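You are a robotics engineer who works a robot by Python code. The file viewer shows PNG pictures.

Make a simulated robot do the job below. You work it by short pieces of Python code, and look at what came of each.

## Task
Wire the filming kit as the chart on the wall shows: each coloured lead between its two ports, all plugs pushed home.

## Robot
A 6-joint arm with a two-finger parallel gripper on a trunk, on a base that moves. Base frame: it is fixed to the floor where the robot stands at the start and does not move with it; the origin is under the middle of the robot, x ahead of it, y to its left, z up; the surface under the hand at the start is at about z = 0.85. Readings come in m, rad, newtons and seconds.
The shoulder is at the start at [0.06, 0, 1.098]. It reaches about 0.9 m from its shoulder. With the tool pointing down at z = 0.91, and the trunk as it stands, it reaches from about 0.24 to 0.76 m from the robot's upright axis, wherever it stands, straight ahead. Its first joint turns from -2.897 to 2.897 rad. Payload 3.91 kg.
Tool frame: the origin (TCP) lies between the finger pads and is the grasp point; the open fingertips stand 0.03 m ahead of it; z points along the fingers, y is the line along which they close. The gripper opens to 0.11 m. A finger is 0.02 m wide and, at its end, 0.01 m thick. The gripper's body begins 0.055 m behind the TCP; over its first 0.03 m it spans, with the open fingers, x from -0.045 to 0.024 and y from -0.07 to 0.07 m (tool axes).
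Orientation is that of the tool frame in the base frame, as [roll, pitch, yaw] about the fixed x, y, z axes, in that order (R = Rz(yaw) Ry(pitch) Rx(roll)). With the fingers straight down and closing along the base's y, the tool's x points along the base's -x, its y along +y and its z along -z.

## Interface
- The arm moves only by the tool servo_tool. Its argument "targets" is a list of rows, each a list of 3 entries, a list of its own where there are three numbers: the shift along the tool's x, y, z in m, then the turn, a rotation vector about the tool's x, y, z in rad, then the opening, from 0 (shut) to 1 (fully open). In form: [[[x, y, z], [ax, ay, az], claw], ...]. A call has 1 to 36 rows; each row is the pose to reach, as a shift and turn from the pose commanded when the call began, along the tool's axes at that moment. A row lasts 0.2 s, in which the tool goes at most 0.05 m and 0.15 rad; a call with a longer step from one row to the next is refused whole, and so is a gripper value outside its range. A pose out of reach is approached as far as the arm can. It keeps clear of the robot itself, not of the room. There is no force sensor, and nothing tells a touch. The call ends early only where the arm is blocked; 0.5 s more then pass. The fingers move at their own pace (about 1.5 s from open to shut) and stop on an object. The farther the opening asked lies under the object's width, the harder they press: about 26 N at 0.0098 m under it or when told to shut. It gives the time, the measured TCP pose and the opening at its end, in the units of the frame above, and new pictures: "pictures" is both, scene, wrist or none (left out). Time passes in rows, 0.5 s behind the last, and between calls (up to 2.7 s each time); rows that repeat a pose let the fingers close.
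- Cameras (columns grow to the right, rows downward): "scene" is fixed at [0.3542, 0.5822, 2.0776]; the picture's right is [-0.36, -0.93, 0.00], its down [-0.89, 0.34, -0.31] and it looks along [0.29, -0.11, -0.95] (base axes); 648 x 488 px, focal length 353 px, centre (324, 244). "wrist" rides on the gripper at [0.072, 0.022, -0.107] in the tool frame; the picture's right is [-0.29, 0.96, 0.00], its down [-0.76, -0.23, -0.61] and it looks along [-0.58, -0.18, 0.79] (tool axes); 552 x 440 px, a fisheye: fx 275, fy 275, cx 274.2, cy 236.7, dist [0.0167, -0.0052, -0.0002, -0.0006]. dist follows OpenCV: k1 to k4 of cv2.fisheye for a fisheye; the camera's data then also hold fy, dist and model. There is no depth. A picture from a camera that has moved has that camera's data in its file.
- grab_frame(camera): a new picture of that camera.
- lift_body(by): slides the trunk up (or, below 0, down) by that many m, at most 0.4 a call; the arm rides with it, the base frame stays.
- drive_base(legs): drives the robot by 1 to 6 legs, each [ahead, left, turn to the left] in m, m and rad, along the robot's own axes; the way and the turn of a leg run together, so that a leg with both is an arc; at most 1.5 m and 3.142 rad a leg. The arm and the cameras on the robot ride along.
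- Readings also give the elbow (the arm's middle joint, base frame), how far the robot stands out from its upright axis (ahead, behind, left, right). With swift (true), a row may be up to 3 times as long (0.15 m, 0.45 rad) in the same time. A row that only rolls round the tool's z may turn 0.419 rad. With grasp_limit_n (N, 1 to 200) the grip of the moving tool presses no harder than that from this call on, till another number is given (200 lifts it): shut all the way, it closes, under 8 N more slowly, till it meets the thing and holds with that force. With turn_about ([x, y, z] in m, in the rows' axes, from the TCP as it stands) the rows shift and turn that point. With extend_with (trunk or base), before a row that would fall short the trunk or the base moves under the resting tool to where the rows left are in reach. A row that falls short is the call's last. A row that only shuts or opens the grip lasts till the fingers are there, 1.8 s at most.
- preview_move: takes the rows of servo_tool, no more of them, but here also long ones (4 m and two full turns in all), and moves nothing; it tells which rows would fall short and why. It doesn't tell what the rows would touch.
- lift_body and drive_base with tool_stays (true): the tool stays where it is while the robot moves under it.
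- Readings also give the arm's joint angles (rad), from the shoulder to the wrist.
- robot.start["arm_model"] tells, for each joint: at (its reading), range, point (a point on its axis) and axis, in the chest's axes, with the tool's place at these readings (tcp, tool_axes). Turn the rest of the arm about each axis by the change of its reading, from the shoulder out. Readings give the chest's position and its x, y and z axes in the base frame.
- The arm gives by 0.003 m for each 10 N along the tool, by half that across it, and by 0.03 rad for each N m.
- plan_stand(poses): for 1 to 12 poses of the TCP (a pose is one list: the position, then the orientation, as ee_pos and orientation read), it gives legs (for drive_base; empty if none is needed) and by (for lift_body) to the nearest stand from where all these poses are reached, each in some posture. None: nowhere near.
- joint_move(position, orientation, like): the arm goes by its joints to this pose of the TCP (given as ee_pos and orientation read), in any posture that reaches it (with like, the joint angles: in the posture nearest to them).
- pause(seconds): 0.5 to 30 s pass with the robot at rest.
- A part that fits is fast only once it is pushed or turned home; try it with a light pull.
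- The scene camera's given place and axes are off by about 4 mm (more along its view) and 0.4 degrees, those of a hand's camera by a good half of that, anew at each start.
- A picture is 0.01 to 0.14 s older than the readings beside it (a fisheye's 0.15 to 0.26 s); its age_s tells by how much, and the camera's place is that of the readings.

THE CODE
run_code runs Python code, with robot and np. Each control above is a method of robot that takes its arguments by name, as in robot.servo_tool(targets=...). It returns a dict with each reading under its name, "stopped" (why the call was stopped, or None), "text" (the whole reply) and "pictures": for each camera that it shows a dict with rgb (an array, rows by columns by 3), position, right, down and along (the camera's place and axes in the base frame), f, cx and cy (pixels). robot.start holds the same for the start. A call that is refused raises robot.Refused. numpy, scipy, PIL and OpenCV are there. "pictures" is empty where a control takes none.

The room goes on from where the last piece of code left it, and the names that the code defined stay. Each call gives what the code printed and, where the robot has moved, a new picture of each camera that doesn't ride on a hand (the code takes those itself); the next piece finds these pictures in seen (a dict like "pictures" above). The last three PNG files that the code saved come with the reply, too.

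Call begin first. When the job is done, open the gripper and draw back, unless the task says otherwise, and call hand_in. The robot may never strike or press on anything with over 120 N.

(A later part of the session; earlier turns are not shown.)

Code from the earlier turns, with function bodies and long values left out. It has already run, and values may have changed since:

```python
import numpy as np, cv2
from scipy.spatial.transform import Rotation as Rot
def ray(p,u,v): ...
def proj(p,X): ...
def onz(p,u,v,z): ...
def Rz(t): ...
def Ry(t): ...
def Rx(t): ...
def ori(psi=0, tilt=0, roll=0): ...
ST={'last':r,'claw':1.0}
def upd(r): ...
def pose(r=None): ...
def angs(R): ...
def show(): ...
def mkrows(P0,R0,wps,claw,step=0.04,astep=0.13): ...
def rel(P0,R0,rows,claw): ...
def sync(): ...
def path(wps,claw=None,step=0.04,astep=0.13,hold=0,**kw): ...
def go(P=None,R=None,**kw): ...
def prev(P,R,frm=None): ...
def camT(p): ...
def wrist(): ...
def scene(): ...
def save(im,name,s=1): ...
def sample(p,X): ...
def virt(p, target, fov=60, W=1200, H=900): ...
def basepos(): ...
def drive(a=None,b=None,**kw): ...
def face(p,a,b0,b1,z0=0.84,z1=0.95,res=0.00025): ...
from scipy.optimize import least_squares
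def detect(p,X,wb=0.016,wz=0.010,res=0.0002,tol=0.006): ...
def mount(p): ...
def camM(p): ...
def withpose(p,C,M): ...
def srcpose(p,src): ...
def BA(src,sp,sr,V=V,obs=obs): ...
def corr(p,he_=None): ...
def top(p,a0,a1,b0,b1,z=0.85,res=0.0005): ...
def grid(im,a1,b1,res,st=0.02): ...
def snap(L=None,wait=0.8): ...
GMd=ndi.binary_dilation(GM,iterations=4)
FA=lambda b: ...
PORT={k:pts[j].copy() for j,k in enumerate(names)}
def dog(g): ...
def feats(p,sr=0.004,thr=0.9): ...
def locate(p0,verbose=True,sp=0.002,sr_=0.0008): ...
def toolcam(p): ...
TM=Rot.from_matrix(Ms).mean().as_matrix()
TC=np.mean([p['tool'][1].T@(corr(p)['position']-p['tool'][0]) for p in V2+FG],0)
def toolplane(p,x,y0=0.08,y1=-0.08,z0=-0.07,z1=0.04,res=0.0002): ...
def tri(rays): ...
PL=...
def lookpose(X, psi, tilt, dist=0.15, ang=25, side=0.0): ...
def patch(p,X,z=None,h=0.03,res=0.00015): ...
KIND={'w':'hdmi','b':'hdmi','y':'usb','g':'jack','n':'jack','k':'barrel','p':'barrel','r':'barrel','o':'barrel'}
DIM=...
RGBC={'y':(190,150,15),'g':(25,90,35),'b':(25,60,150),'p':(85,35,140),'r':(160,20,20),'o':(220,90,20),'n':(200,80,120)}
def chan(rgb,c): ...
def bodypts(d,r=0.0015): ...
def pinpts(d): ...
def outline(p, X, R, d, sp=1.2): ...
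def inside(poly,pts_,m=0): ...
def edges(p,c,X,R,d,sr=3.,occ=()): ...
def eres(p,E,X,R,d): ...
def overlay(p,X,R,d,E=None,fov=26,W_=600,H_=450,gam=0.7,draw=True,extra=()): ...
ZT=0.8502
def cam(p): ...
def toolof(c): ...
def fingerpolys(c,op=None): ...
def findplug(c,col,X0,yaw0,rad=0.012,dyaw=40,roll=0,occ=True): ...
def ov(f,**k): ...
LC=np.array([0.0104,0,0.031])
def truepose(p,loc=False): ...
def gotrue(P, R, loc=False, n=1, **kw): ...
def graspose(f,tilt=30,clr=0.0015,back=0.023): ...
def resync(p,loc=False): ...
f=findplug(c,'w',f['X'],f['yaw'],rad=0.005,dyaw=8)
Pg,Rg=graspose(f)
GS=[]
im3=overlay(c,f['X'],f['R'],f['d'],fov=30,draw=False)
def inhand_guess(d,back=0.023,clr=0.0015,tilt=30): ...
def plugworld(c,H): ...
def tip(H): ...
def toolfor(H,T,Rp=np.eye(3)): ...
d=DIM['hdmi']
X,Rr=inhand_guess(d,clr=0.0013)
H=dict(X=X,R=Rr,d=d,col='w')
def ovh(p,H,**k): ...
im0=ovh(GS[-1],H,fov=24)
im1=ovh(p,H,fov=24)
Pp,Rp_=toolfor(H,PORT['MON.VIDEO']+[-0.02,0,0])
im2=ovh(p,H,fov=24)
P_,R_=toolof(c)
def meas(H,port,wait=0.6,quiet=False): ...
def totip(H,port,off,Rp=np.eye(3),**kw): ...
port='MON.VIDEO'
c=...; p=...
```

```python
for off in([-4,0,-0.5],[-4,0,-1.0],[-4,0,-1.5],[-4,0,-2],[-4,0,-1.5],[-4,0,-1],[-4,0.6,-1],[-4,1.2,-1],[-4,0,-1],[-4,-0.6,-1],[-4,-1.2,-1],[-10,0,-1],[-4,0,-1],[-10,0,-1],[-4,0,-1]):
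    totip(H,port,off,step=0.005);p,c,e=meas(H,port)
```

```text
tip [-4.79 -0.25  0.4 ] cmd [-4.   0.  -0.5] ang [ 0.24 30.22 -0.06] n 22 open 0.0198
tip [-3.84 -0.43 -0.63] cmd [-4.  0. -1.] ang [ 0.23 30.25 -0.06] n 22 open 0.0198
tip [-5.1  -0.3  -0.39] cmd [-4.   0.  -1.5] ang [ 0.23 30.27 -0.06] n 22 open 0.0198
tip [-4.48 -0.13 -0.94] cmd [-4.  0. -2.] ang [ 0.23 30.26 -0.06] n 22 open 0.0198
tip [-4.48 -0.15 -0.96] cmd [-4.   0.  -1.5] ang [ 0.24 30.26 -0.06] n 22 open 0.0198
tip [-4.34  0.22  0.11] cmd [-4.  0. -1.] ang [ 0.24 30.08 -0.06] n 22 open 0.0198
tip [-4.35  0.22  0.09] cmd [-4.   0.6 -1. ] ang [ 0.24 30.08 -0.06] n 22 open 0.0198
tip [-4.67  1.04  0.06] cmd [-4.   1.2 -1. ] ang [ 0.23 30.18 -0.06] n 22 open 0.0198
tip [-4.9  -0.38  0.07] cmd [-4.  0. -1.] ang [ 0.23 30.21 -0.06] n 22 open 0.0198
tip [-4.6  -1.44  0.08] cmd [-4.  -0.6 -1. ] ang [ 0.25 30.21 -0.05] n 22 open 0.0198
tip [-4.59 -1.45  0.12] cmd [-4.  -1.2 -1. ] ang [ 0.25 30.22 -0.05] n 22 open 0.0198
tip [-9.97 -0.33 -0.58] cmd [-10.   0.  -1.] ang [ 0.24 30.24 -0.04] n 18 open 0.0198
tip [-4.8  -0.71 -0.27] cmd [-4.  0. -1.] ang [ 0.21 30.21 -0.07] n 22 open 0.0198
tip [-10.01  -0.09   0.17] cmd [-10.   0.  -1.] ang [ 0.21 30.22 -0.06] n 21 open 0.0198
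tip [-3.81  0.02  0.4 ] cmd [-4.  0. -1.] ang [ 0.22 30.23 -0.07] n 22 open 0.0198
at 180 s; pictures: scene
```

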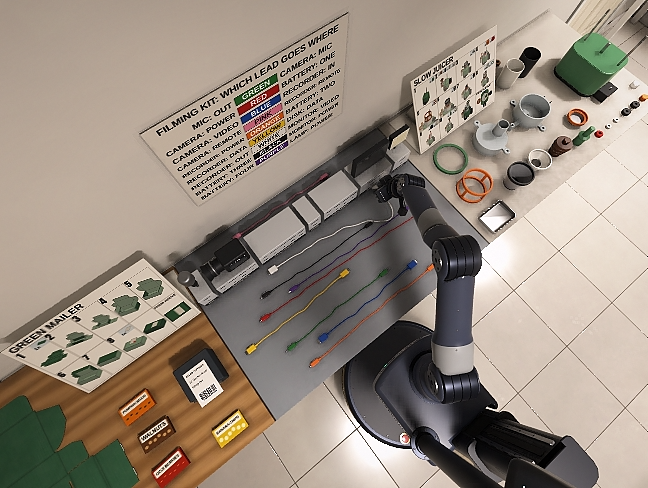

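```python
ims=[]
for a in(-1,1.5,4):
    totip(H,port,[a,0,-1],step=0.002);p,c,e=meas(H,port);ims.append(ovh(p,H,fov=24))
    if e[0]*1e3<a-2: break
save(np.hstack(ims),'v.png')
```

```text
tip [-1.48 -0.03  0.53] cmd [-1.  0. -1.] ang [ 0.23 30.2  -0.05] n 22 open 0.0198
tip [ 0.63 -0.01  0.05] cmd [ 1.5  0.  -1. ] ang [ 0.27 30.07 -0.02] n 22 open 0.0198
tip [ 2.84  0.22 -0.  ] cmd [ 4.  0. -1.] ang [ 0.25 29.99 -0.04] n 22 open 0.0198
at 183 s; pictures: scene, v.png
```

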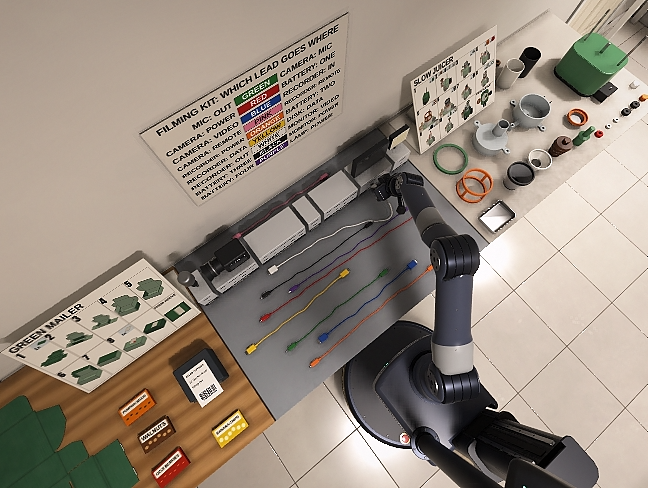

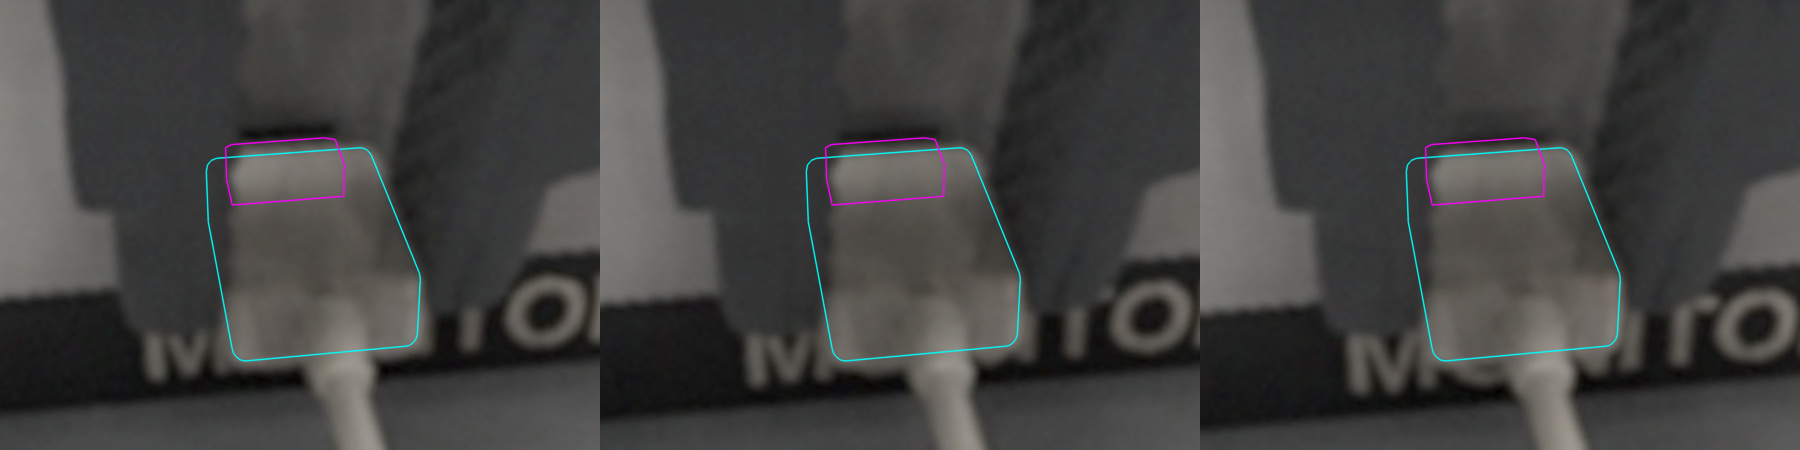

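```python
ims=[]
for a in(6.5,9,11,12.5):
    totip(H,port,[a,0,-1],step=0.002);p,c,e=meas(H,port);ims.append(ovh(p,H,fov=24,W_=480,H_=400))
    if e[0]*1e3<a-3: break
save(np.hstack(ims),'v.png')
```

```text
tip [ 4.18 -0.03  0.01] cmd [ 6.5  0.  -1. ] ang [ 0.27 29.79  0.  ] n 23 open 0.0198
tip [ 5.14 -0.08  0.02] cmd [ 9.  0. -1.] ang [ 0.2  29.6  -0.02] n 22 open 0.0198
at 186 s; pictures: scene, v.png
```

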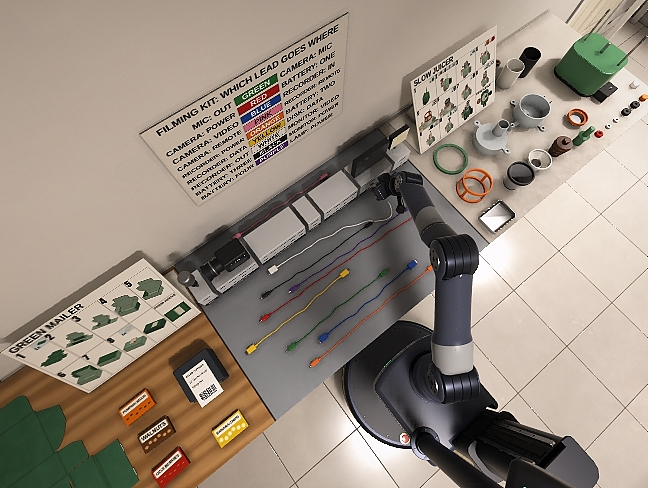

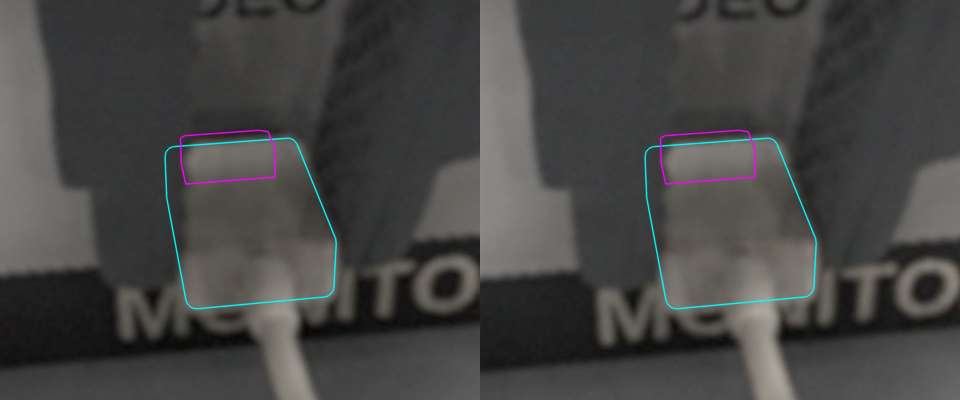

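```python
ims=[]
for a in(10.5,12,13.5):
    totip(H,port,[a,0,-1],step=0.002);p,c,e=meas(H,port);ims.append(ovh(p,H,fov=24,W_=480,H_=400))
    if e[0]*1e3<a-5.5 or e[0]>0.0088: break
print([(f[0],(proj(c,f[1])-f[2]).round(2)) for f in c['F']])
save(np.hstack(ims),'v.png')
```

```text
tip [ 7.26 -0.07  0.01] cmd [10.5  0.  -1. ] ang [ 0.21 29.65 -0.04] n 21 open 0.0198
tip [ 8.65 -0.06  0.02] cmd [12.  0. -1.] ang [ 0.27 29.66  0.01] n 21 open 0.0198
tip [ 9.58 -0.1  -0.01] cmd [13.5  0.  -1. ] ang [ 0.22 29.61 -0.02] n 21 open 0.0198
[('BAT.TWO', array([-0.16,  0.05])), ('BAT.TWOl', array([-0.07, -0.  ])), ('BAT.TWOl', array([-0.06, -0.05])), ('BAT.THREE', array([-0.15,  0.13])), ('BAT.THREEl', array([-0.01, -0.04])), ('BAT.THREEl', array([-0.04, -0.02])), ('BAT.FOUR', array([-0.09,  0.09])), ('BAT.FOURl', array([ 0.15, -0.1 ])), ('BAT.FOURl', array([ 0.12, -0.09])), ('MON.VIDEOl', array([-0.08, -0.11])), ('LAMP.POWER', array([ 0.2 , -0.02])), ('LAMP.POWERl', array([0.03, 0.04])), ('LAMP.POWERl', array([0.05, 0.03])), ('name', array([ 0.15, -0.04])), ('name', array([ 0.13, -0.02])), ('name', array([ 0.11, -0.03])), ('name', array([0.14, 0.01])), ('name', array([-0.06,  0.14])), ('name', array([-0.15,  0.04])), ('name', array([-0.09,  0.05])), ('name', array([-0.01, -0.02]))]
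at 189 s; pictures: scene, v.png
```

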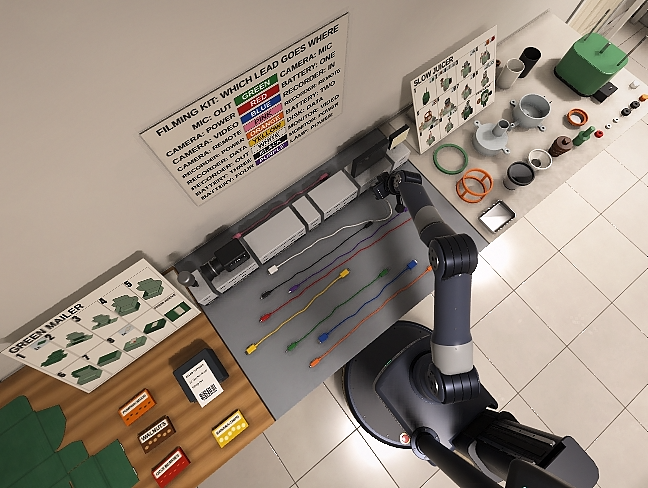

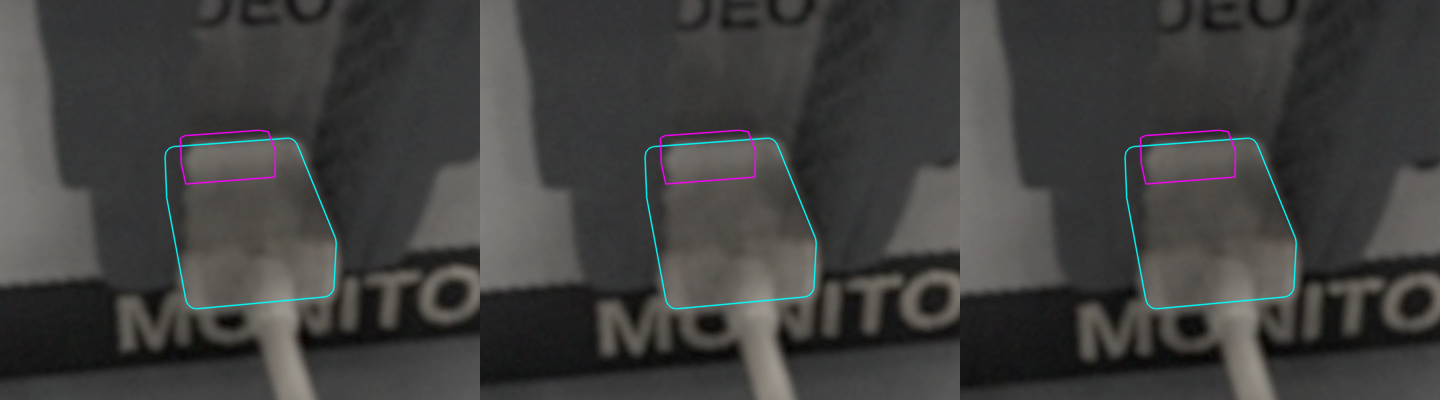

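```python
ims=[]
for a in(15,16):
    totip(H,port,[a,0,-1],step=0.002);p,c,e=meas(H,port);ims.append(ovh(p,H,fov=24,W_=480,H_=400))
    if e[0]*1e3<a-5.5: break
totip(H,port,[10,0,-1],step=0.002);p,c,e=meas(H,port);ims.append(ovh(p,H,fov=24,W_=480,H_=400))
save(np.hstack(ims),'v.png')
```

```text
tip [ 9.59 -0.1  -0.02] cmd [15.  0. -1.] ang [ 0.22 29.49 -0.02] n 21 open 0.0198
tip [ 9.6  -0.09 -0.04] cmd [16.  0. -1.] ang [ 0.19 29.28 -0.02] n 21 open 0.0198
tip [ 9.62 -0.14  0.04] cmd [10.  0. -1.] ang [ 0.24 29.89 -0.03] n 21 open 0.0198
at 193 s; pictures: scene, v.png
```

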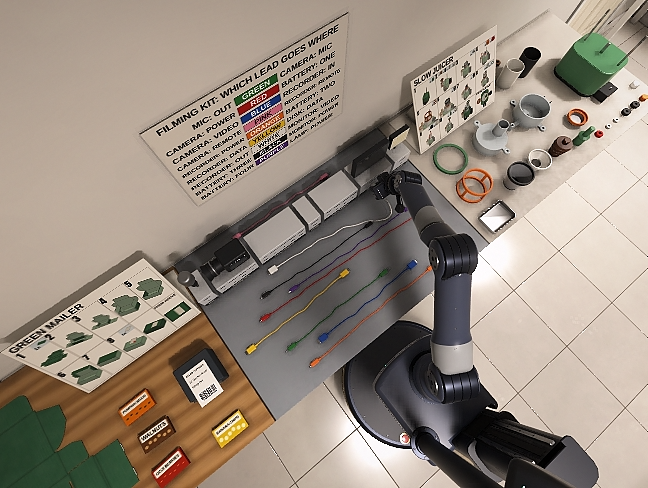

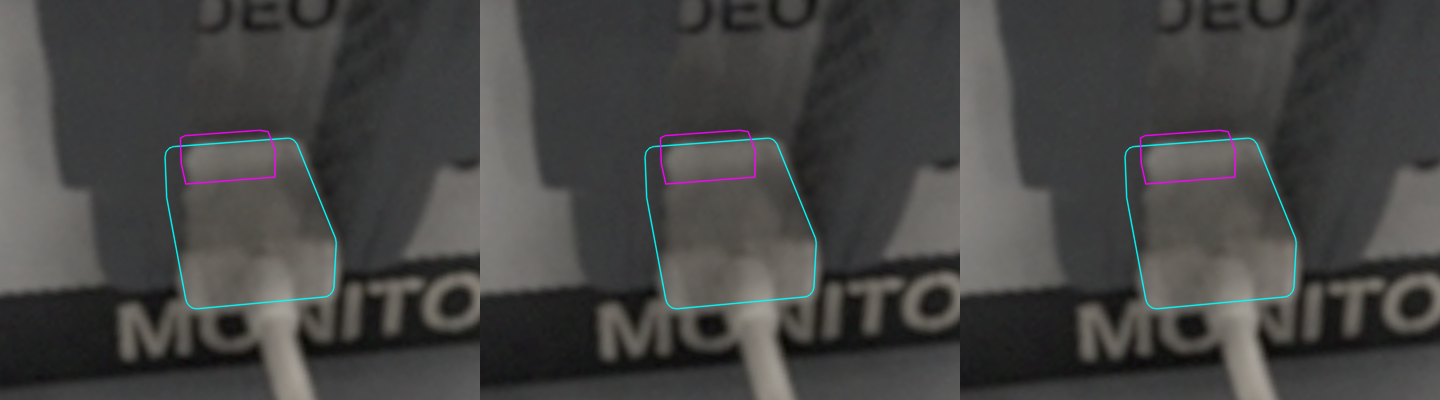

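```python
for a in(8.6,14,10):
    totip(H,port,[a,0,-1],step=0.003);p,c,e=meas(H,port)
go(claw=0.029/0.11,hold=2)
P0,R0=ST['cmd']
path([(P0+[-0.005,0,0.02],R0),(P0+[-0.01,0,0.05],R0)],step=0.012)
def seated(col,port,c,draw=True,**k):
    d=DIM[KIND[col]];X=PORT[port]-[d['L']/2,0,0]
    return overlay(c,X,np.eye(3),d,draw=draw,**k)
go([0.85,-0.03,0.975],ori(0,5));p=snap();c=locate(p)
im1=seated('w',port,c,fov=30)
go([0.83,0.38,0.96],ori(0,10));p2=snap();c2=locate(p2);fL=findplug(c2,'w',[0.857,0.405],90,rad=0.025)
save(np.hstack([im1,ov(fL,fov=70)]),'v.png')
```

```text
tip [ 9.61 -0.12  0.08] cmd [ 8.6  0.  -1. ] ang [ 0.21 30.37 -0.12] n 21 open 0.0198
tip [ 9.62 -0.11 -0.01] cmd [14.  0. -1.] ang [ 0.27 29.61  0.06] n 21 open 0.0198
tip [ 9.62 -0.12  0.05] cmd [10.  0. -1.] ang [ 0.17 30.17 -0.09] n 21 open 0.0198
loc n 9 rms 0.07 d mm [-0.78  0.96  0.46] mrad [-0.  -0.3  0.1] sd [0.18 0.19 0.17]
loc n 21 rms 0.09 d mm [-0.87 -0.39 -0.28] mrad [ 1.2 -0.2 -1.1] sd [0.14 0.2  0.13]
plug w [0.8571 0.4108] yaw 87.5 rms 0.16 n 62 score 77
at 205 s; pictures: scene, v.png
```

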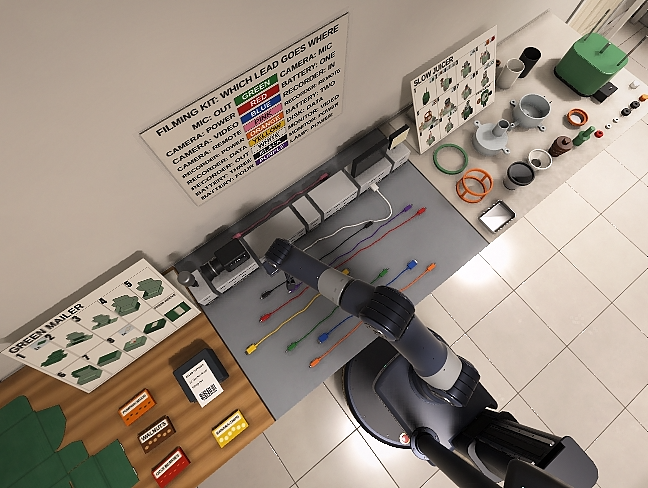

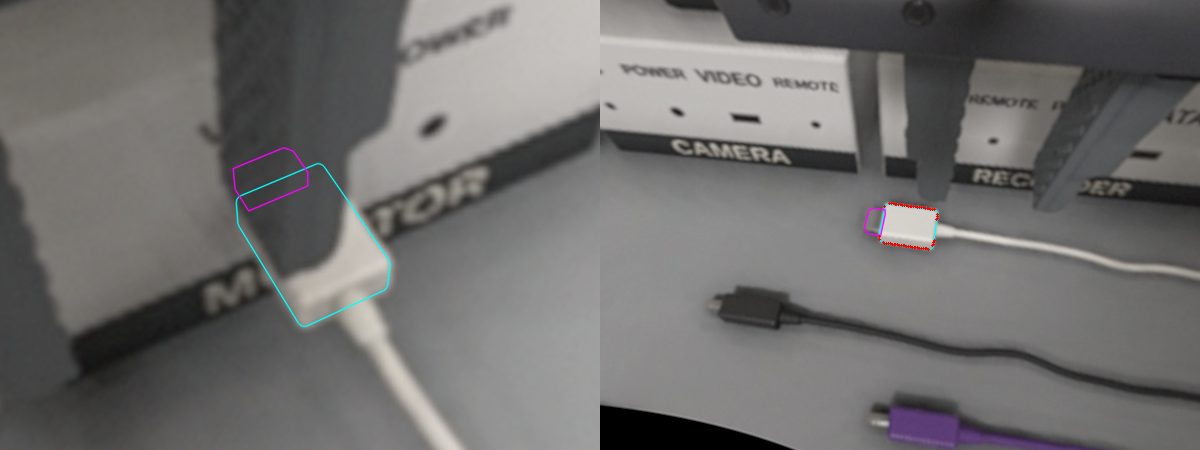

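```python
def kf(p,loc=False,K=0.6):
    # blend the measured pose into the tracked command
    c,(Pt,Rt)=truepose(p,loc);Pc,Rc=ST['cmd']
    ST['cmd']=(Pc+K*(Pt-Pc),Rot.from_rotvec(K*Rot.from_matrix(Rt@Rc.T).as_rotvec()).as_matrix()@Rc)
    return c
R=ori(0,30)
Ph=np.array([0.8675,0.376,ZT+0.0015])-R@LC
go(Ph+[-0.015,0,0.04],R,claw=0.0);c=kf(snap(),True,1)
go(Ph+[0,0,0.012],R);c=kf(snap(),True);print(toolof(c)[0]+toolof(c)[1]@LC)
go(Ph,R,step=0.006);c=kf(snap(),True,0.5);print(toolof(c)[0]+toolof(c)[1]@LC)
im1=virt(c,[0.86,0.39,0.86],50,750,500)['rgb']
go(Ph+[-0.04,0,0],R,step=0.008)
path([(Ph+[-0.035,0,0],R),(Ph+[-0.035,0,0.03],R),(np.array([0.84,0.38,0.94]),ori(0,10))],step=0.015)
p=snap();c=kf(p,True);fL=findplug(c,'w',[0.835,0.408],80,rad=0.02)
save(np.hstack([im1,ov(fL,fov=70,W_=750,H_=500)]),'v.png')
```

```text
loc n 30 rms 0.09 d mm [-0.36 -0.34  0.17] mrad [ 0.3  0.1 -0.3] sd [0.08 0.12 0.12]
loc n 17 rms 0.12 d mm [-0.7  -0.94 -0.17] mrad [-0.6 -0.1  0.7] sd [0.08 0.15 0.12]
[0.868  0.3761 0.8627]
loc n 12 rms 0.12 d mm [-0.16 -0.29 -0.13] mrad [-1.4  0.   0.2] sd [0.09 0.18 0.13]
[0.867  0.3758 0.8524]
loc n 16 rms 0.10 d mm [-0.2   0.29 -0.62] mrad [ 0.4 -0.  -0.3] sd [0.13 0.18 0.13]
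plug w [0.8208 0.4123] yaw 91.9 rms 0.17 n 77 score 85
at 214 s; pictures: scene, v.png
```

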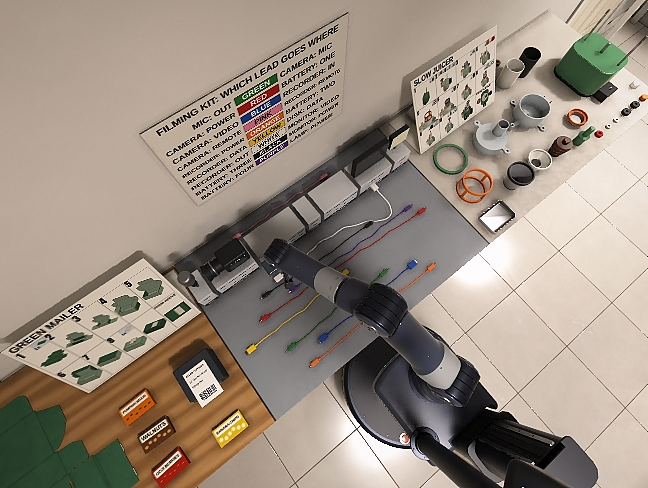

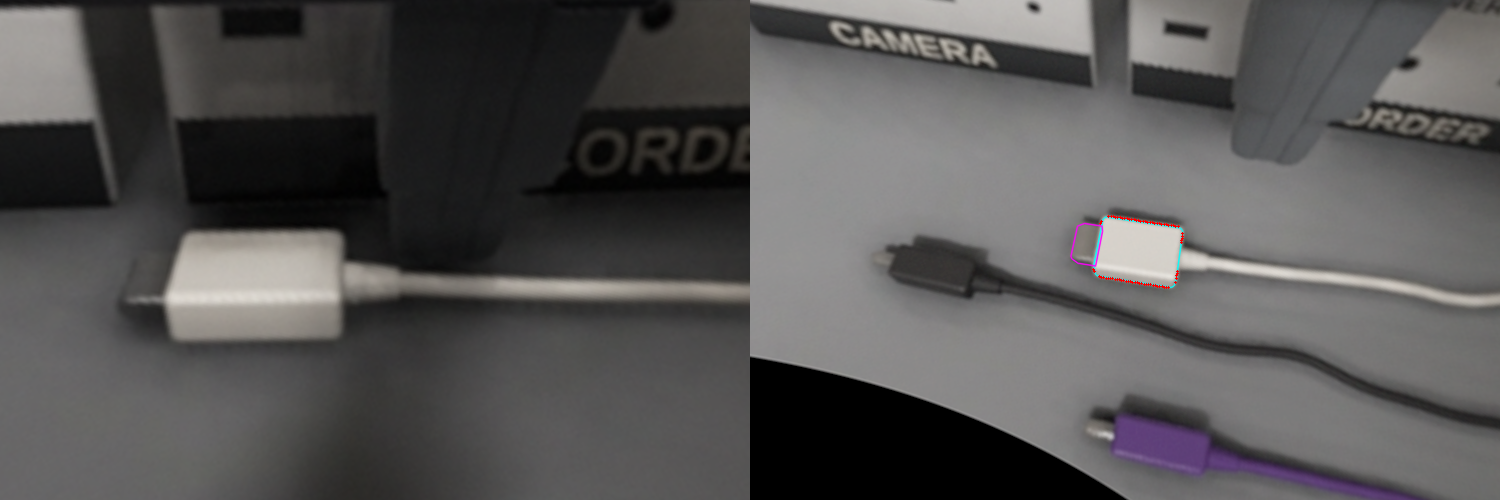

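```python
fk=findplug(c,'k',PL['kL']-[0.004,0.004,0],90)
R=ori(0,30)
Ph=np.array([fk['X'][0]+0.011,0.452,ZT+0.0015])-R@LC
path([(Ph+[0,0,0.03],R),(Ph+[0,0,0.012],R)]);c=kf(snap(),True);print(toolof(c)[0]+toolof(c)[1]@LC)
path([(Ph,R),(Ph+[-0.021,0,0],R),(Ph+[-0.017,0,0],R),(Ph+[-0.017,0,0.02],R)],step=0.007)
go([0.84,0.38,0.94],ori(0,10))
p=snap();c=kf(p,True);fL=findplug(c,'w',fL['X'],90)
save(grid(top(c,0.72,0.9,0.28,0.56,0.853,0.0004),0.9,0.56,0.0004),'v.png')
```

```text
plug k [0.8019 0.4823] yaw 102.1 rms 0.61 n 45 score 28
loc n 14 rms 0.07 d mm [-0.88 -0.09  0.73] mrad [-0.  -0.1  0.2] sd [0.1  0.17 0.17]
[0.8126 0.4521 0.8635]
loc n 17 rms 0.10 d mm [-1.16 -0.87 -0.09] mrad [0.2 0.4 0.9] sd [0.13 0.19 0.13]
plug w [0.8209 0.4124] yaw 92.3 rms 0.16 n 77 score 91
at 220 s; pictures: scene, v.png
```

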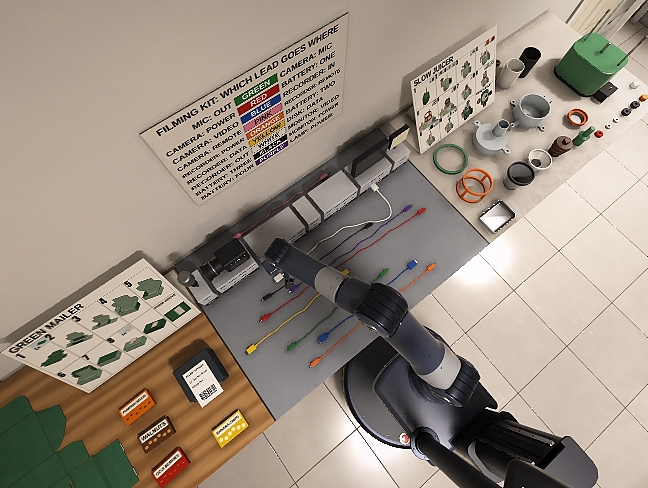

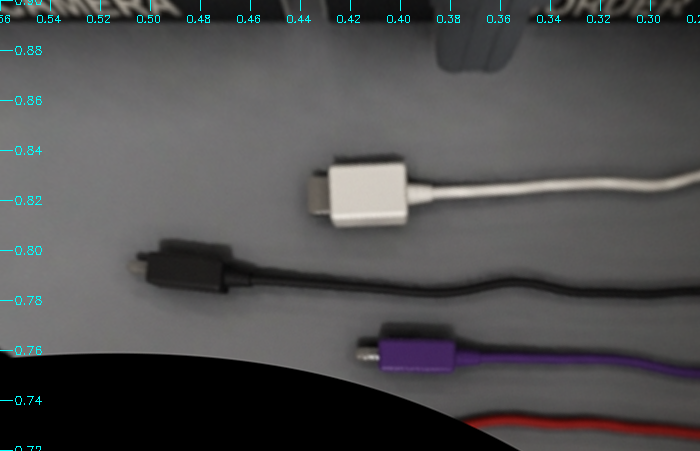

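```python
R30=ori(0,30)
def handcam(p,tilt=30):
    R=ori(0,tilt);q=withpose(p,R@TC,R@TM);return q
def fithand(p,H,sig=(1.0,0.2,0.35,0.7,0.5,1.5),verbose=True):
    # plug pose in the hand; parameters in the plug's own axes (mm, deg)
    c=handcam(p);d=H['d'];X0=R30@H['X'];R0=R30@H['R'];sig=np.array(sig,float)
    un=lambda x:(X0+R0@x[:3]*1e-3,R0@Rot.from_rotvec(np.radians(x[3:6])).as_matrix(),d)
    oc=fingerpolys(c)[2:];x=np.zeros(7)
    for sr in(3,2,1.5):
        E=edges(c,H['col'],*un(x),sr,oc);n=len(E['w'])
        s=least_squares(lambda x:np.concatenate([(eres(c,E,*un(x))+x[6]*E['w'])/0.2/np.sqrt(max(n,8)/8),x[:6]/sig,[x[6]/0.3]]),x,loss='soft_l1',f_scale=0.7);x=s.x
    X,R,_=un(x);H2=dict(H,X=R30.T@X,R=R30.T@R);H2['E']=E
    if verbose: print('hand fit',x.round(2),'n',n,'rms %.2f'%(eres(c,E,X,R,d)+x[6]*E['w']).std(),'tip shift',(H['R'].T@(tip(H2)-tip(H))*1e3).round(2))
    return H2
def ovh(p,H,E=None,**k):
    k.setdefault('fov',22);k.setdefault('W_',440);k.setdefault('H_',380)
    return overlay(handcam(p),R30@H['X'],R30@H['R'],H['d'],E,**k)
def pick(f,extra=0.010,refine=True,hi=0.045,via=None,tilt=30,clr=0.0015,back=0.023):
    d=f['d'];op=(d['W']+extra)/0.11;ims=[]
    Pg,Rg=graspose(f,tilt,clr,back)
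    tx=prev(Pg,Rg)
    if 'every row' not in tx: print(tx);return None
    path((via or [])+[(Pg+[0,0,hi],Rg)],claw=op)
    c=kf(snap(),K=1)
    Xs=[f['X']];ys=[f['yaw']]
    for h,K in((0.022,0.6),(0.012,0.45)):
        go(Pg+[0,0,h],Rg,step=0.012);c=kf(snap(wait=0.6),K=K)
        if refine:
            g=findplug(c,f['col'],f['X'],f['yaw'],rad=0.003,dyaw=4)
            if g['rms']<0.3: Xs.append(g['X']);ys.append(g['yaw'])
    f=dict(f,X=np.average(Xs,0,[2]+[1]*(len(Xs)-1)),yaw=np.mean(ys));f['R']=Rz(np.radians(f['yaw']))
    ims.append(overlay(c,f['X'],f['R'],d,fov=40,W_=440,H_=380))
    Pg,Rg=graspose(f,tilt,clr,back)
    path([(Pg+[0,0,0.012],Rg),(Pg+[0,0,0.004],Rg)],step=0.008);c=kf(snap(wait=0.5),K=0.35)
    go(Pg,Rg);c=cam(snap(wait=0.5));P1=toolof(c)[0]
    go(claw=0.0,hold=2);p=snap(wait=0.6);c=cam(p);P2,R2=toolof(c)
    Pe=0.5*Pg+0.25*(P1+P2)
    print('grasp: open',p['open'],'LC height mm',((P2+R2@LC)[2]-ZT).round(4)*1e3,'P-Pg',((P1-Pg)*1e3).round(1),((P2-Pg)*1e3).round(1))
    X=Rg.T@(f['X']-Pe);X[1]=0
    H=dict(X=X,R=ori(0,angs(R2)[1]).T,d=d,col=f['col'])
    H=fithand(p,H);H['p0']=p
    ims+=[ovh(p,H,H['E']),ovh(p,H,draw=False)]
    save(np.hstack(ims),'pick.png')
    return H
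H=pick(fL,refine=False,via=[(np.array([0.81,0.39,0.95]),ori(30,20))])
```

```text
grasp: open 0.0198 LC height mm 1.7 P-Pg [ 0.2  0.  -0. ] [-0.6 -0.   0.2]
hand fit [-1.16  0.52 -0.16  0.27 -0.01  1.73  0.69] n 48 rms 0.23 tip shift [-1.17  1.23 -0.16]
at 231 s; pictures: scene, pick.png
```

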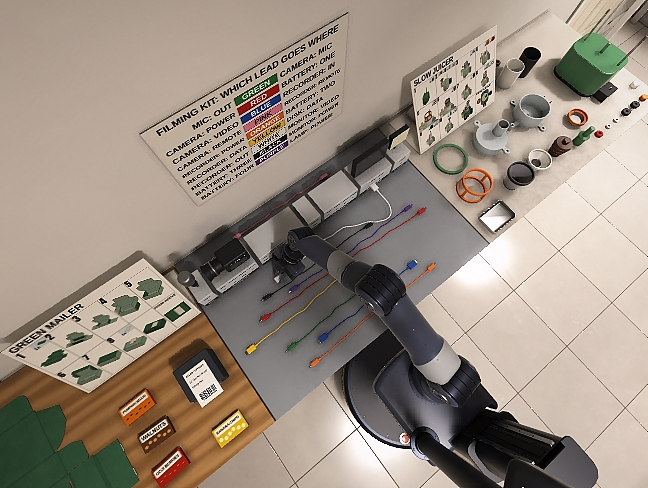

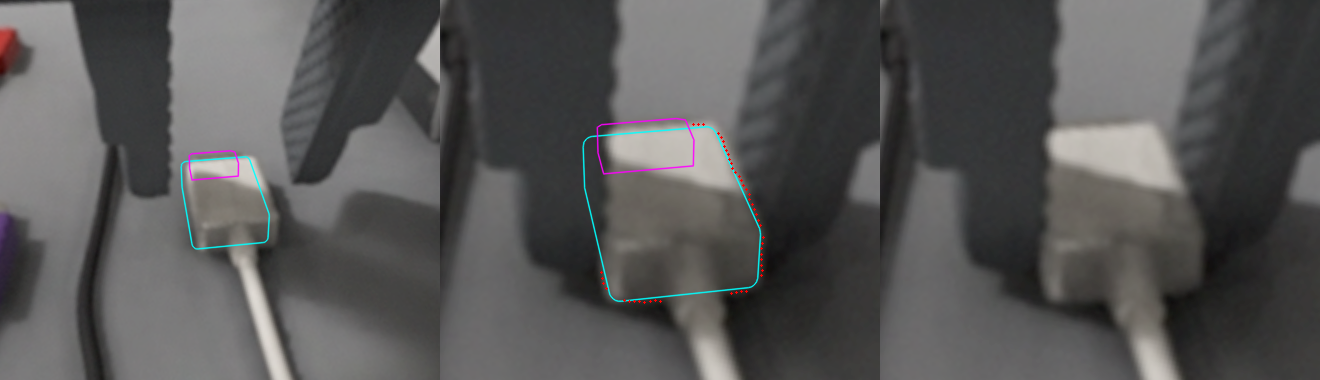

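```python
X,Rr=inhand_guess(DIM['hdmi'],clr=0.0013);H1=dict(X=X+Rr@np.array([0.0004-0.0006,0.0001,0.0001]),R=Rr,d=DIM['hdmi'],col='w')
H1f=fithand(GS[-1],H1)
Hn=dict(H);Hn['R']=R30.T.copy();Hn['X']=H['X'].copy();Hn['X'][1]=0.0001
print((R30@(Hn['X']-H1['X']))*1e3,(R30@(H['X']-H1f['X']))*1e3)
save(np.hstack([ovh(GS[-1],H1,H1f['E'],fov=18,W_=700,H_=600),ovh(H['p0'],H1,H['E'],fov=18,W_=700,H_=600)]),'v.png')
```

```text
hand fit [-0.05 -0.16  0.16 -1.34 -0.05 -1.47  0.81] n 43 rms 0.40 tip shift [-0.06 -0.77  0.19]
[-0.9626  0.     -0.5052] [-0.9119  0.5794 -0.6697]
at 231 s; pictures: v.png
```

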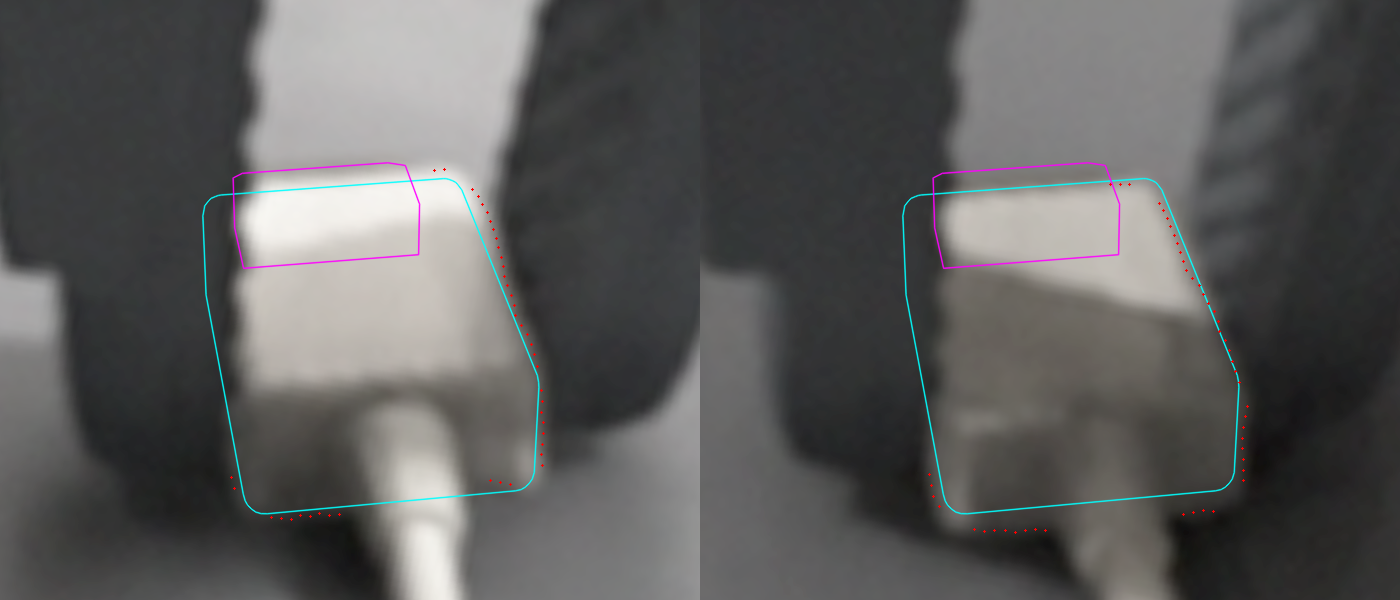

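```python
H=Hn
def align(H,port,Rp=np.eye(3),bias=(0,0),tol=0.45):
    # ends about 1.5 mm short of the face; OFF = true - commanded
    D=[];b=np.array([0,bias[0],bias[1]],float)
    for i,a in enumerate([-8,-4.5,-1.8,-1.8,-1.8,-1.8,-1.8]):
        off=np.mean(D[-4:],0) if D else np.zeros(3)
        t=np.array([a,0,0])+b-off
        if i>2: totip(H,port,t+[-2.5,0,0],Rp)
        totip(H,port,t,Rp,step=0.004);p,c,e=meas(H,port,wait=0.5,quiet=True);e=e*1e3
        D.append(e-t)
        if i>=2 and abs(e[1]-b[1])<tol and abs(e[2]-b[2])<tol: break
    ST['off']=np.mean(D[-4:],0)-b;ST['Rp']=Rp
    print('aligned after',i+1,'tip',e.round(2),'off',ST['off'].round(2),'n',c['nf'],angs(toolof(c)[1]).round(2))
    return p,c,e
def adv(H,port,a,dy=0,dz=0):
    totip(H,port,np.array([a,dy,dz])-ST['off'],ST['Rp'],step=0.003);p,c,e=meas(H,port,wait=0.5,quiet=True);e=e*1e3
    print(' aim %.1f tip'%a,e.round(2),'lag %.1f'%(a-e[0]),'tilt %.2f'%angs(toolof(c)[1])[1],'n',c['nf'])
    return p,c,e
def push(H,port,start=1.0,maxlag=5.8):
    pl=H['d']['pl']*1e3;a=start;last=-9
    while True:
        p,c,e=adv(H,port,a);lag=a-e[0]
        if c['nf']<4: print('cannot locate');return False,p
        if e[0]<1.8 and lag>2.2: print('BLOCKED at the face');adv(H,port,-2);return False,p
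        if e[0]>pl+2.5: print('TOO DEEP: slipping?');adv(H,port,e[0]);return False,p
        if lag>4.3 and e[0]-last<0.25:
            ST['depth']=e[0];ok=e[0]>pl-1.5
            print('stop at %.2f of %.1f'%(e[0],pl),'HOME' if ok else 'SHORT');p,c,e=adv(H,port,e[0]+0.3);return ok,p
        if lag>maxlag+1.5: print('high force');p,c,e=adv(H,port,e[0]+0.3);return False,p
        last=e[0];a=min(a+2.5,e[0]+maxlag+(1.0 if lag>maxlag-1 else 0))
def release(H,port,extra=0.008):
    dp=ST['depth']
    p,c,e=adv(H,port,dp-1.4)
    held=e[0]>dp-0.3
    adv(H,port,dp+4.5);p,c,e=adv(H,port,dp+0.2)
    print('held the pull' if held else 'CAME OUT', 'final',e[0].round(2))
    go(claw=(H['d']['W']+extra)/0.11,hold=2)
    P0,R0=ST['cmd']
    path([(P0+[-0.003,0,0.018],R0),(P0+[-0.008,0,0.05],R0)],step=0.012)
def carry(H,port,via=(),stand=0.02,Rp=np.eye(3),step=0.014):
    P0,R0=ST['cmd'];Pp,Rp_=toolfor(H,PORT[port]+[-stand,0,0],Rp)
    path([(P0+[0,0,0.02],R0)]+list(via)+[(Pp+[-0.012,0,0.004],Rp_),(Pp,Rp_)],step=step,astep=0.08)
    p=snap();c=kf(p,True,1);return p,c
port='REC.OUT'
p,c=carry(H,port,[(np.array([0.805,0.33,0.925]),ori(45,30))])
im0=ovh(p,H)
p,c,e=align(H,port)
save(np.hstack([ovh(H['p0'],H),im0,ovh(p,H)]),'v.png')
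```

```text
loc n 20 rms 0.10 d mm [-1.07 -0.6   0.55] mrad [-1.5  0.1 -0.6] sd [0.1  0.15 0.14]
aligned after 3 tip [-2.62 -0.44 -0.26] off [-0.3  -0.45  1.05] n 28 [ 0.13 30.3  -0.23]
at 240 s; pictures: scene, v.png
```

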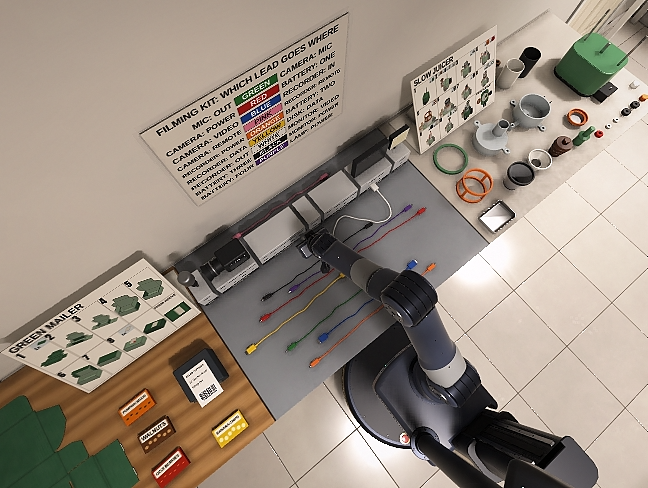

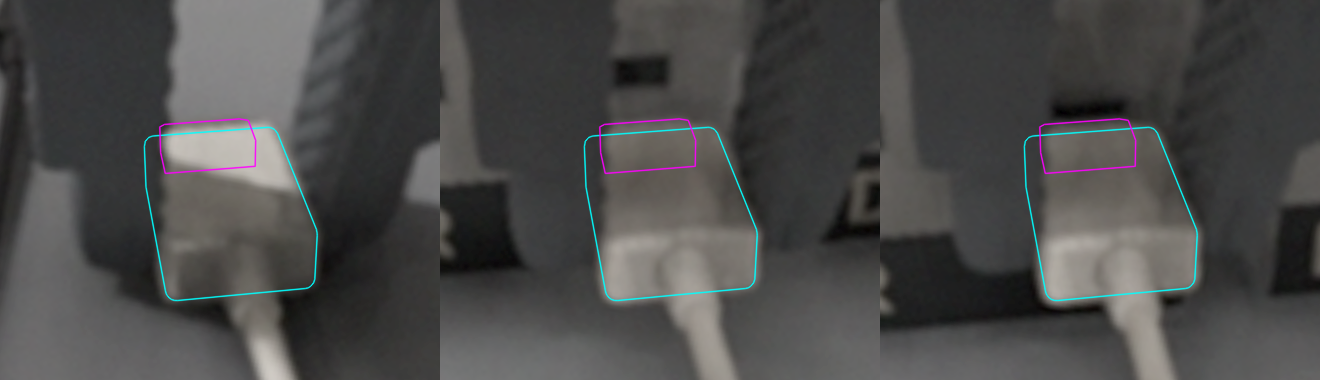

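```python
p1=p
ok,p=push(H,port)
save(np.hstack([ovh(p1,H),ovh(p,H)]),'v.png')
```

```text
aim 1.0 tip [0.47 0.34 0.18] lag 0.5 tilt 30.04 n 27
 aim 3.5 tip [ 2.3  -0.09  0.19] lag 1.2 tilt 29.93 n 28
 aim 6.0 tip [ 3.36 -0.16  0.18] lag 2.6 tilt 29.88 n 27
 aim 8.5 tip [ 4.27 -0.16  0.17] lag 4.2 tilt 29.68 n 26
 aim 10.1 tip [ 6.25 -0.24  0.17] lag 3.8 tilt 29.79 n 26
 aim 12.1 tip [ 8.5  -0.19  0.15] lag 3.6 tilt 29.58 n 26
 aim 14.3 tip [ 8.58 -0.17  0.11] lag 5.7 tilt 29.42 n 26
stop at 8.58 of 9.0 HOME
 aim 8.9 tip [ 8.57 -0.17  0.19] lag 0.3 tilt 29.95 n 26
at 248 s; pictures: scene, v.png
```

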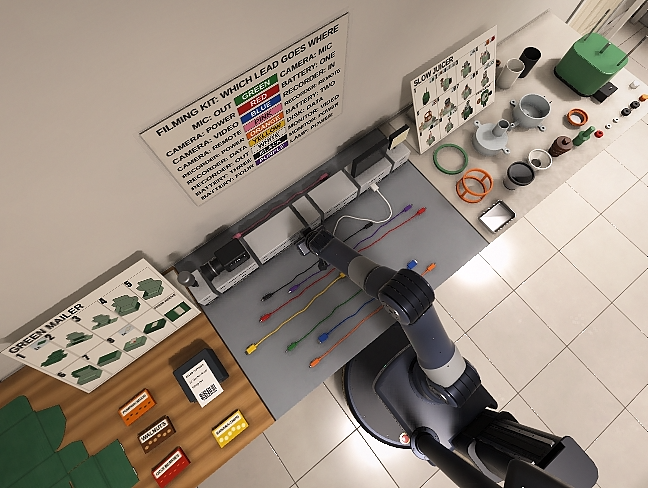

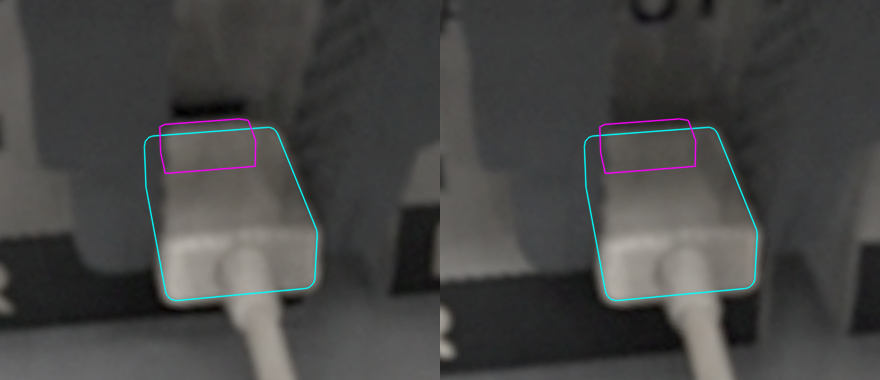

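```python
release(H,port)
def survey(bs=(0.45,0.2,-0.05),a=0.76,z=1.04,res=0.0006,a0=0.48):
    global SV
    SV=[]
    for b in bs:
        go([a,b,z],ori(0,-12),claw=1.0);SV.append(kf(snap(wait=0.6),K=0.7))
    return mosaic(SV,res,a0)
GM2=GMd.copy();GM2[275:,80:540]=True
def mosaic(cs,res=0.0006,a0=0.48,z=0.854):
    B,A=np.meshgrid(np.arange(0.7,-0.28,-res),np.arange(0.92,a0,-res));G=np.stack([A,B,np.full_like(A,z)],-1)
    best=np.zeros(A.shape);out=np.zeros(A.shape+(3,),np.uint8)
    for c in cs:
        uv=proj(c,G).astype(np.float32)
        ok=cv2.remap((~GM2).astype(np.float32),uv[...,0],uv[...,1],cv2.INTER_LINEAR)>0.99
        w=ok/np.linalg.norm(G-c['position'],axis=-1);m=w>best
        out[m]=cv2.remap(c['rgb'],uv[...,0],uv[...,1],cv2.INTER_CUBIC)[m];best[m]=w[m]
    im=grid(out,0.92,0.7,res,0.04);save(im,'survey.png');return im
survey();
```

```text
aim 7.2 tip [ 8.56 -0.14  0.19] lag -1.4 tilt 30.41 n 26
 aim 13.1 tip [ 8.58 -0.14  0.12] lag 4.5 tilt 29.80 n 26
 aim 8.8 tip [ 8.57 -0.14  0.17] lag 0.2 tilt 30.17 n 26
held the pull final 8.57
at 262 s; pictures: scene, survey.png
```

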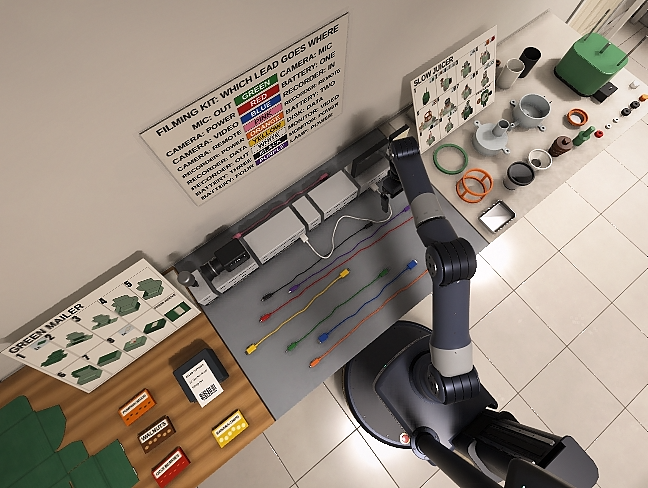

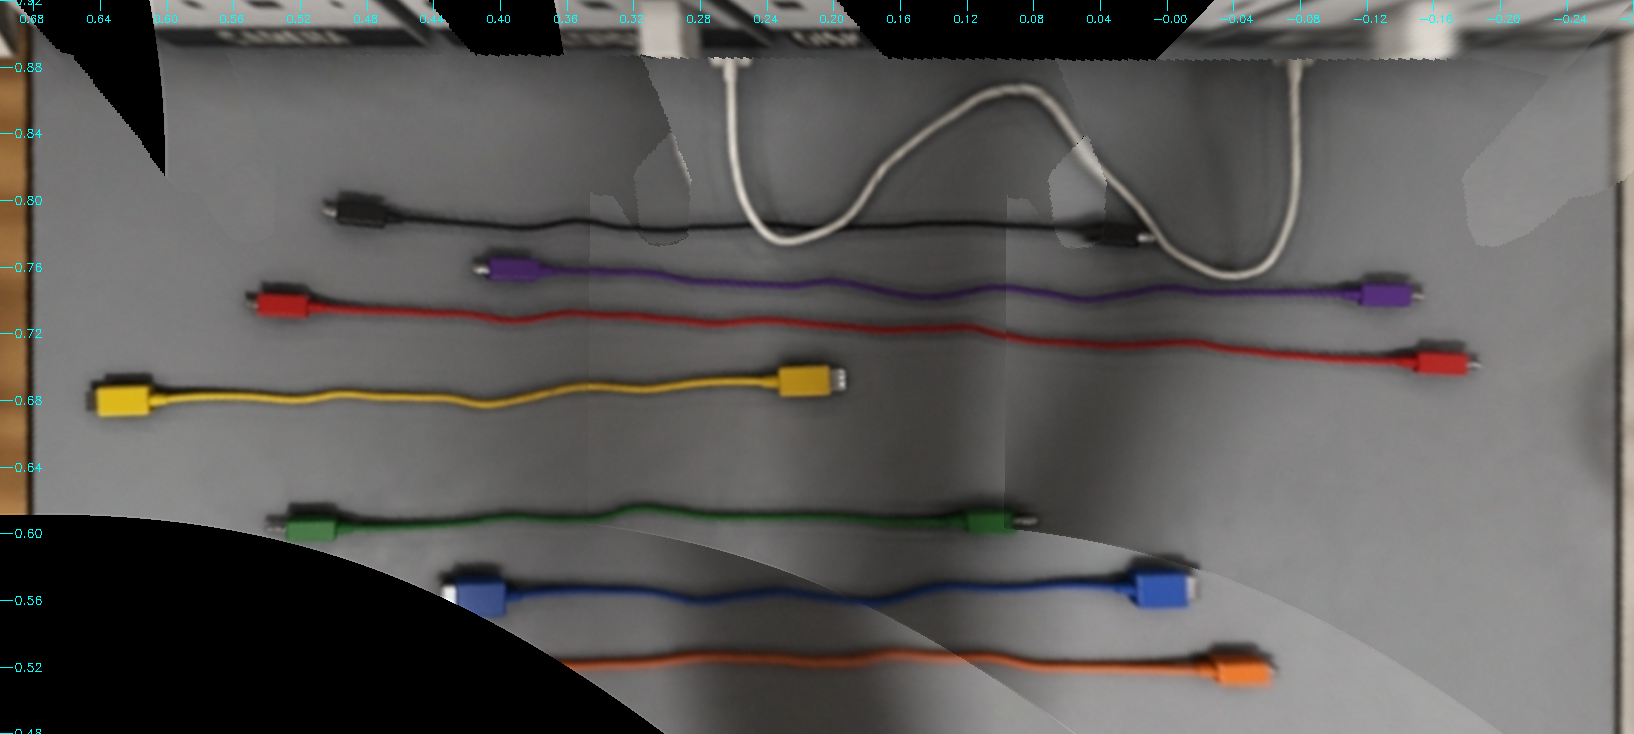

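```python
def look(col,X,yaw,rad=0.012,dyaw=30,dist=0.17,psi=0,tilt=5,ang=12,roll=0,fov=60):
    P,R=lookpose([X[0],X[1],0.855],psi,tilt,dist,ang)
    P[2]=max(P[2],0.945)
    P0,R0=ST['cmd']
    path([(P0+[0,0,max(0,0.95-P0[2])],R0),(P,R)],claw=max(ST['claw'],0.7))
    p=snap();c=kf(p,K=1)
    f=findplug(c,col,X,yaw,rad,dyaw,roll)
    im=top(c,f['X'][0]-0.06,f['X'][0]+0.06,f['X'][1]-0.09,f['X'][1]+0.09,0.853,0.0003)
    im=(255*(im/255.)**0.75).astype(np.uint8)
    im=grid(im,f['X'][0]+0.06,f['X'][1]+0.09,0.0003)
    save(np.hstack([im,ov(f,fov=25,W_=400,H_=im.shape[0])]),'look.png')
    return f
f=look('k',[0.781,0.031],-92)
```

```text
plug k [0.7799 0.028 ] yaw -56.8 rms 0.51 n 27 score 23
at 264 s; pictures: scene, look.png
```

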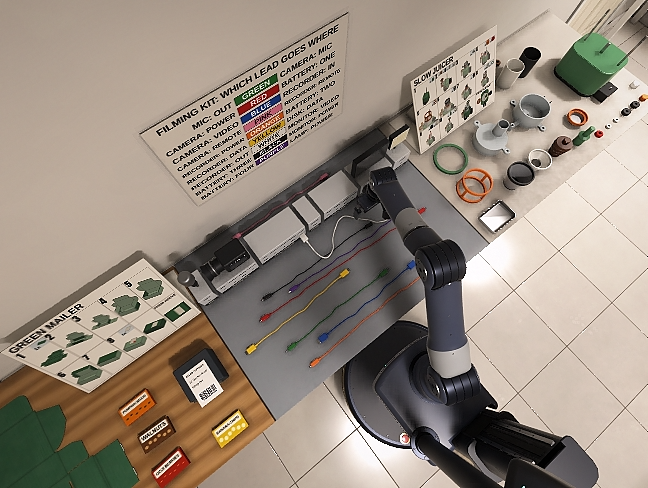

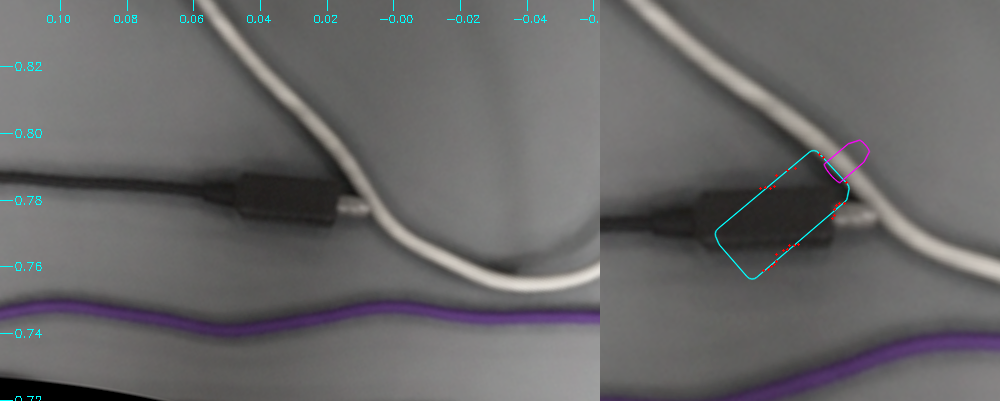

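```python
def chan(rgb,c):
    f=rgb.astype(np.float32)
    if c=='w': return f.mean(-1)
    if c=='k':
        g=f.max(-1);return (-np.minimum(g,np.median(g[40:200,180:380]))).astype(np.float32)
    u=np.array(RGBC[c],float);u-=u.mean();u/=np.linalg.norm(u)
    return np.maximum(f@u,-2).astype(np.float32)
f=findplug(f['c'],'k',[0.781,0.031],-92,dyaw=20)
save(ov(f,fov=25,W_=400,H_=300),'look.png')
import inspect
fithand.__defaults__=((1.0,0.12,0.35,0.5,0.4,0.4),True)
if f['rms']<0.3: H=pick(f,extra=0.010)
```

```text
plug k [0.7813 0.0296] yaw -72.7 rms 0.44 n 30 score 16
at 264 s; pictures: look.png
```

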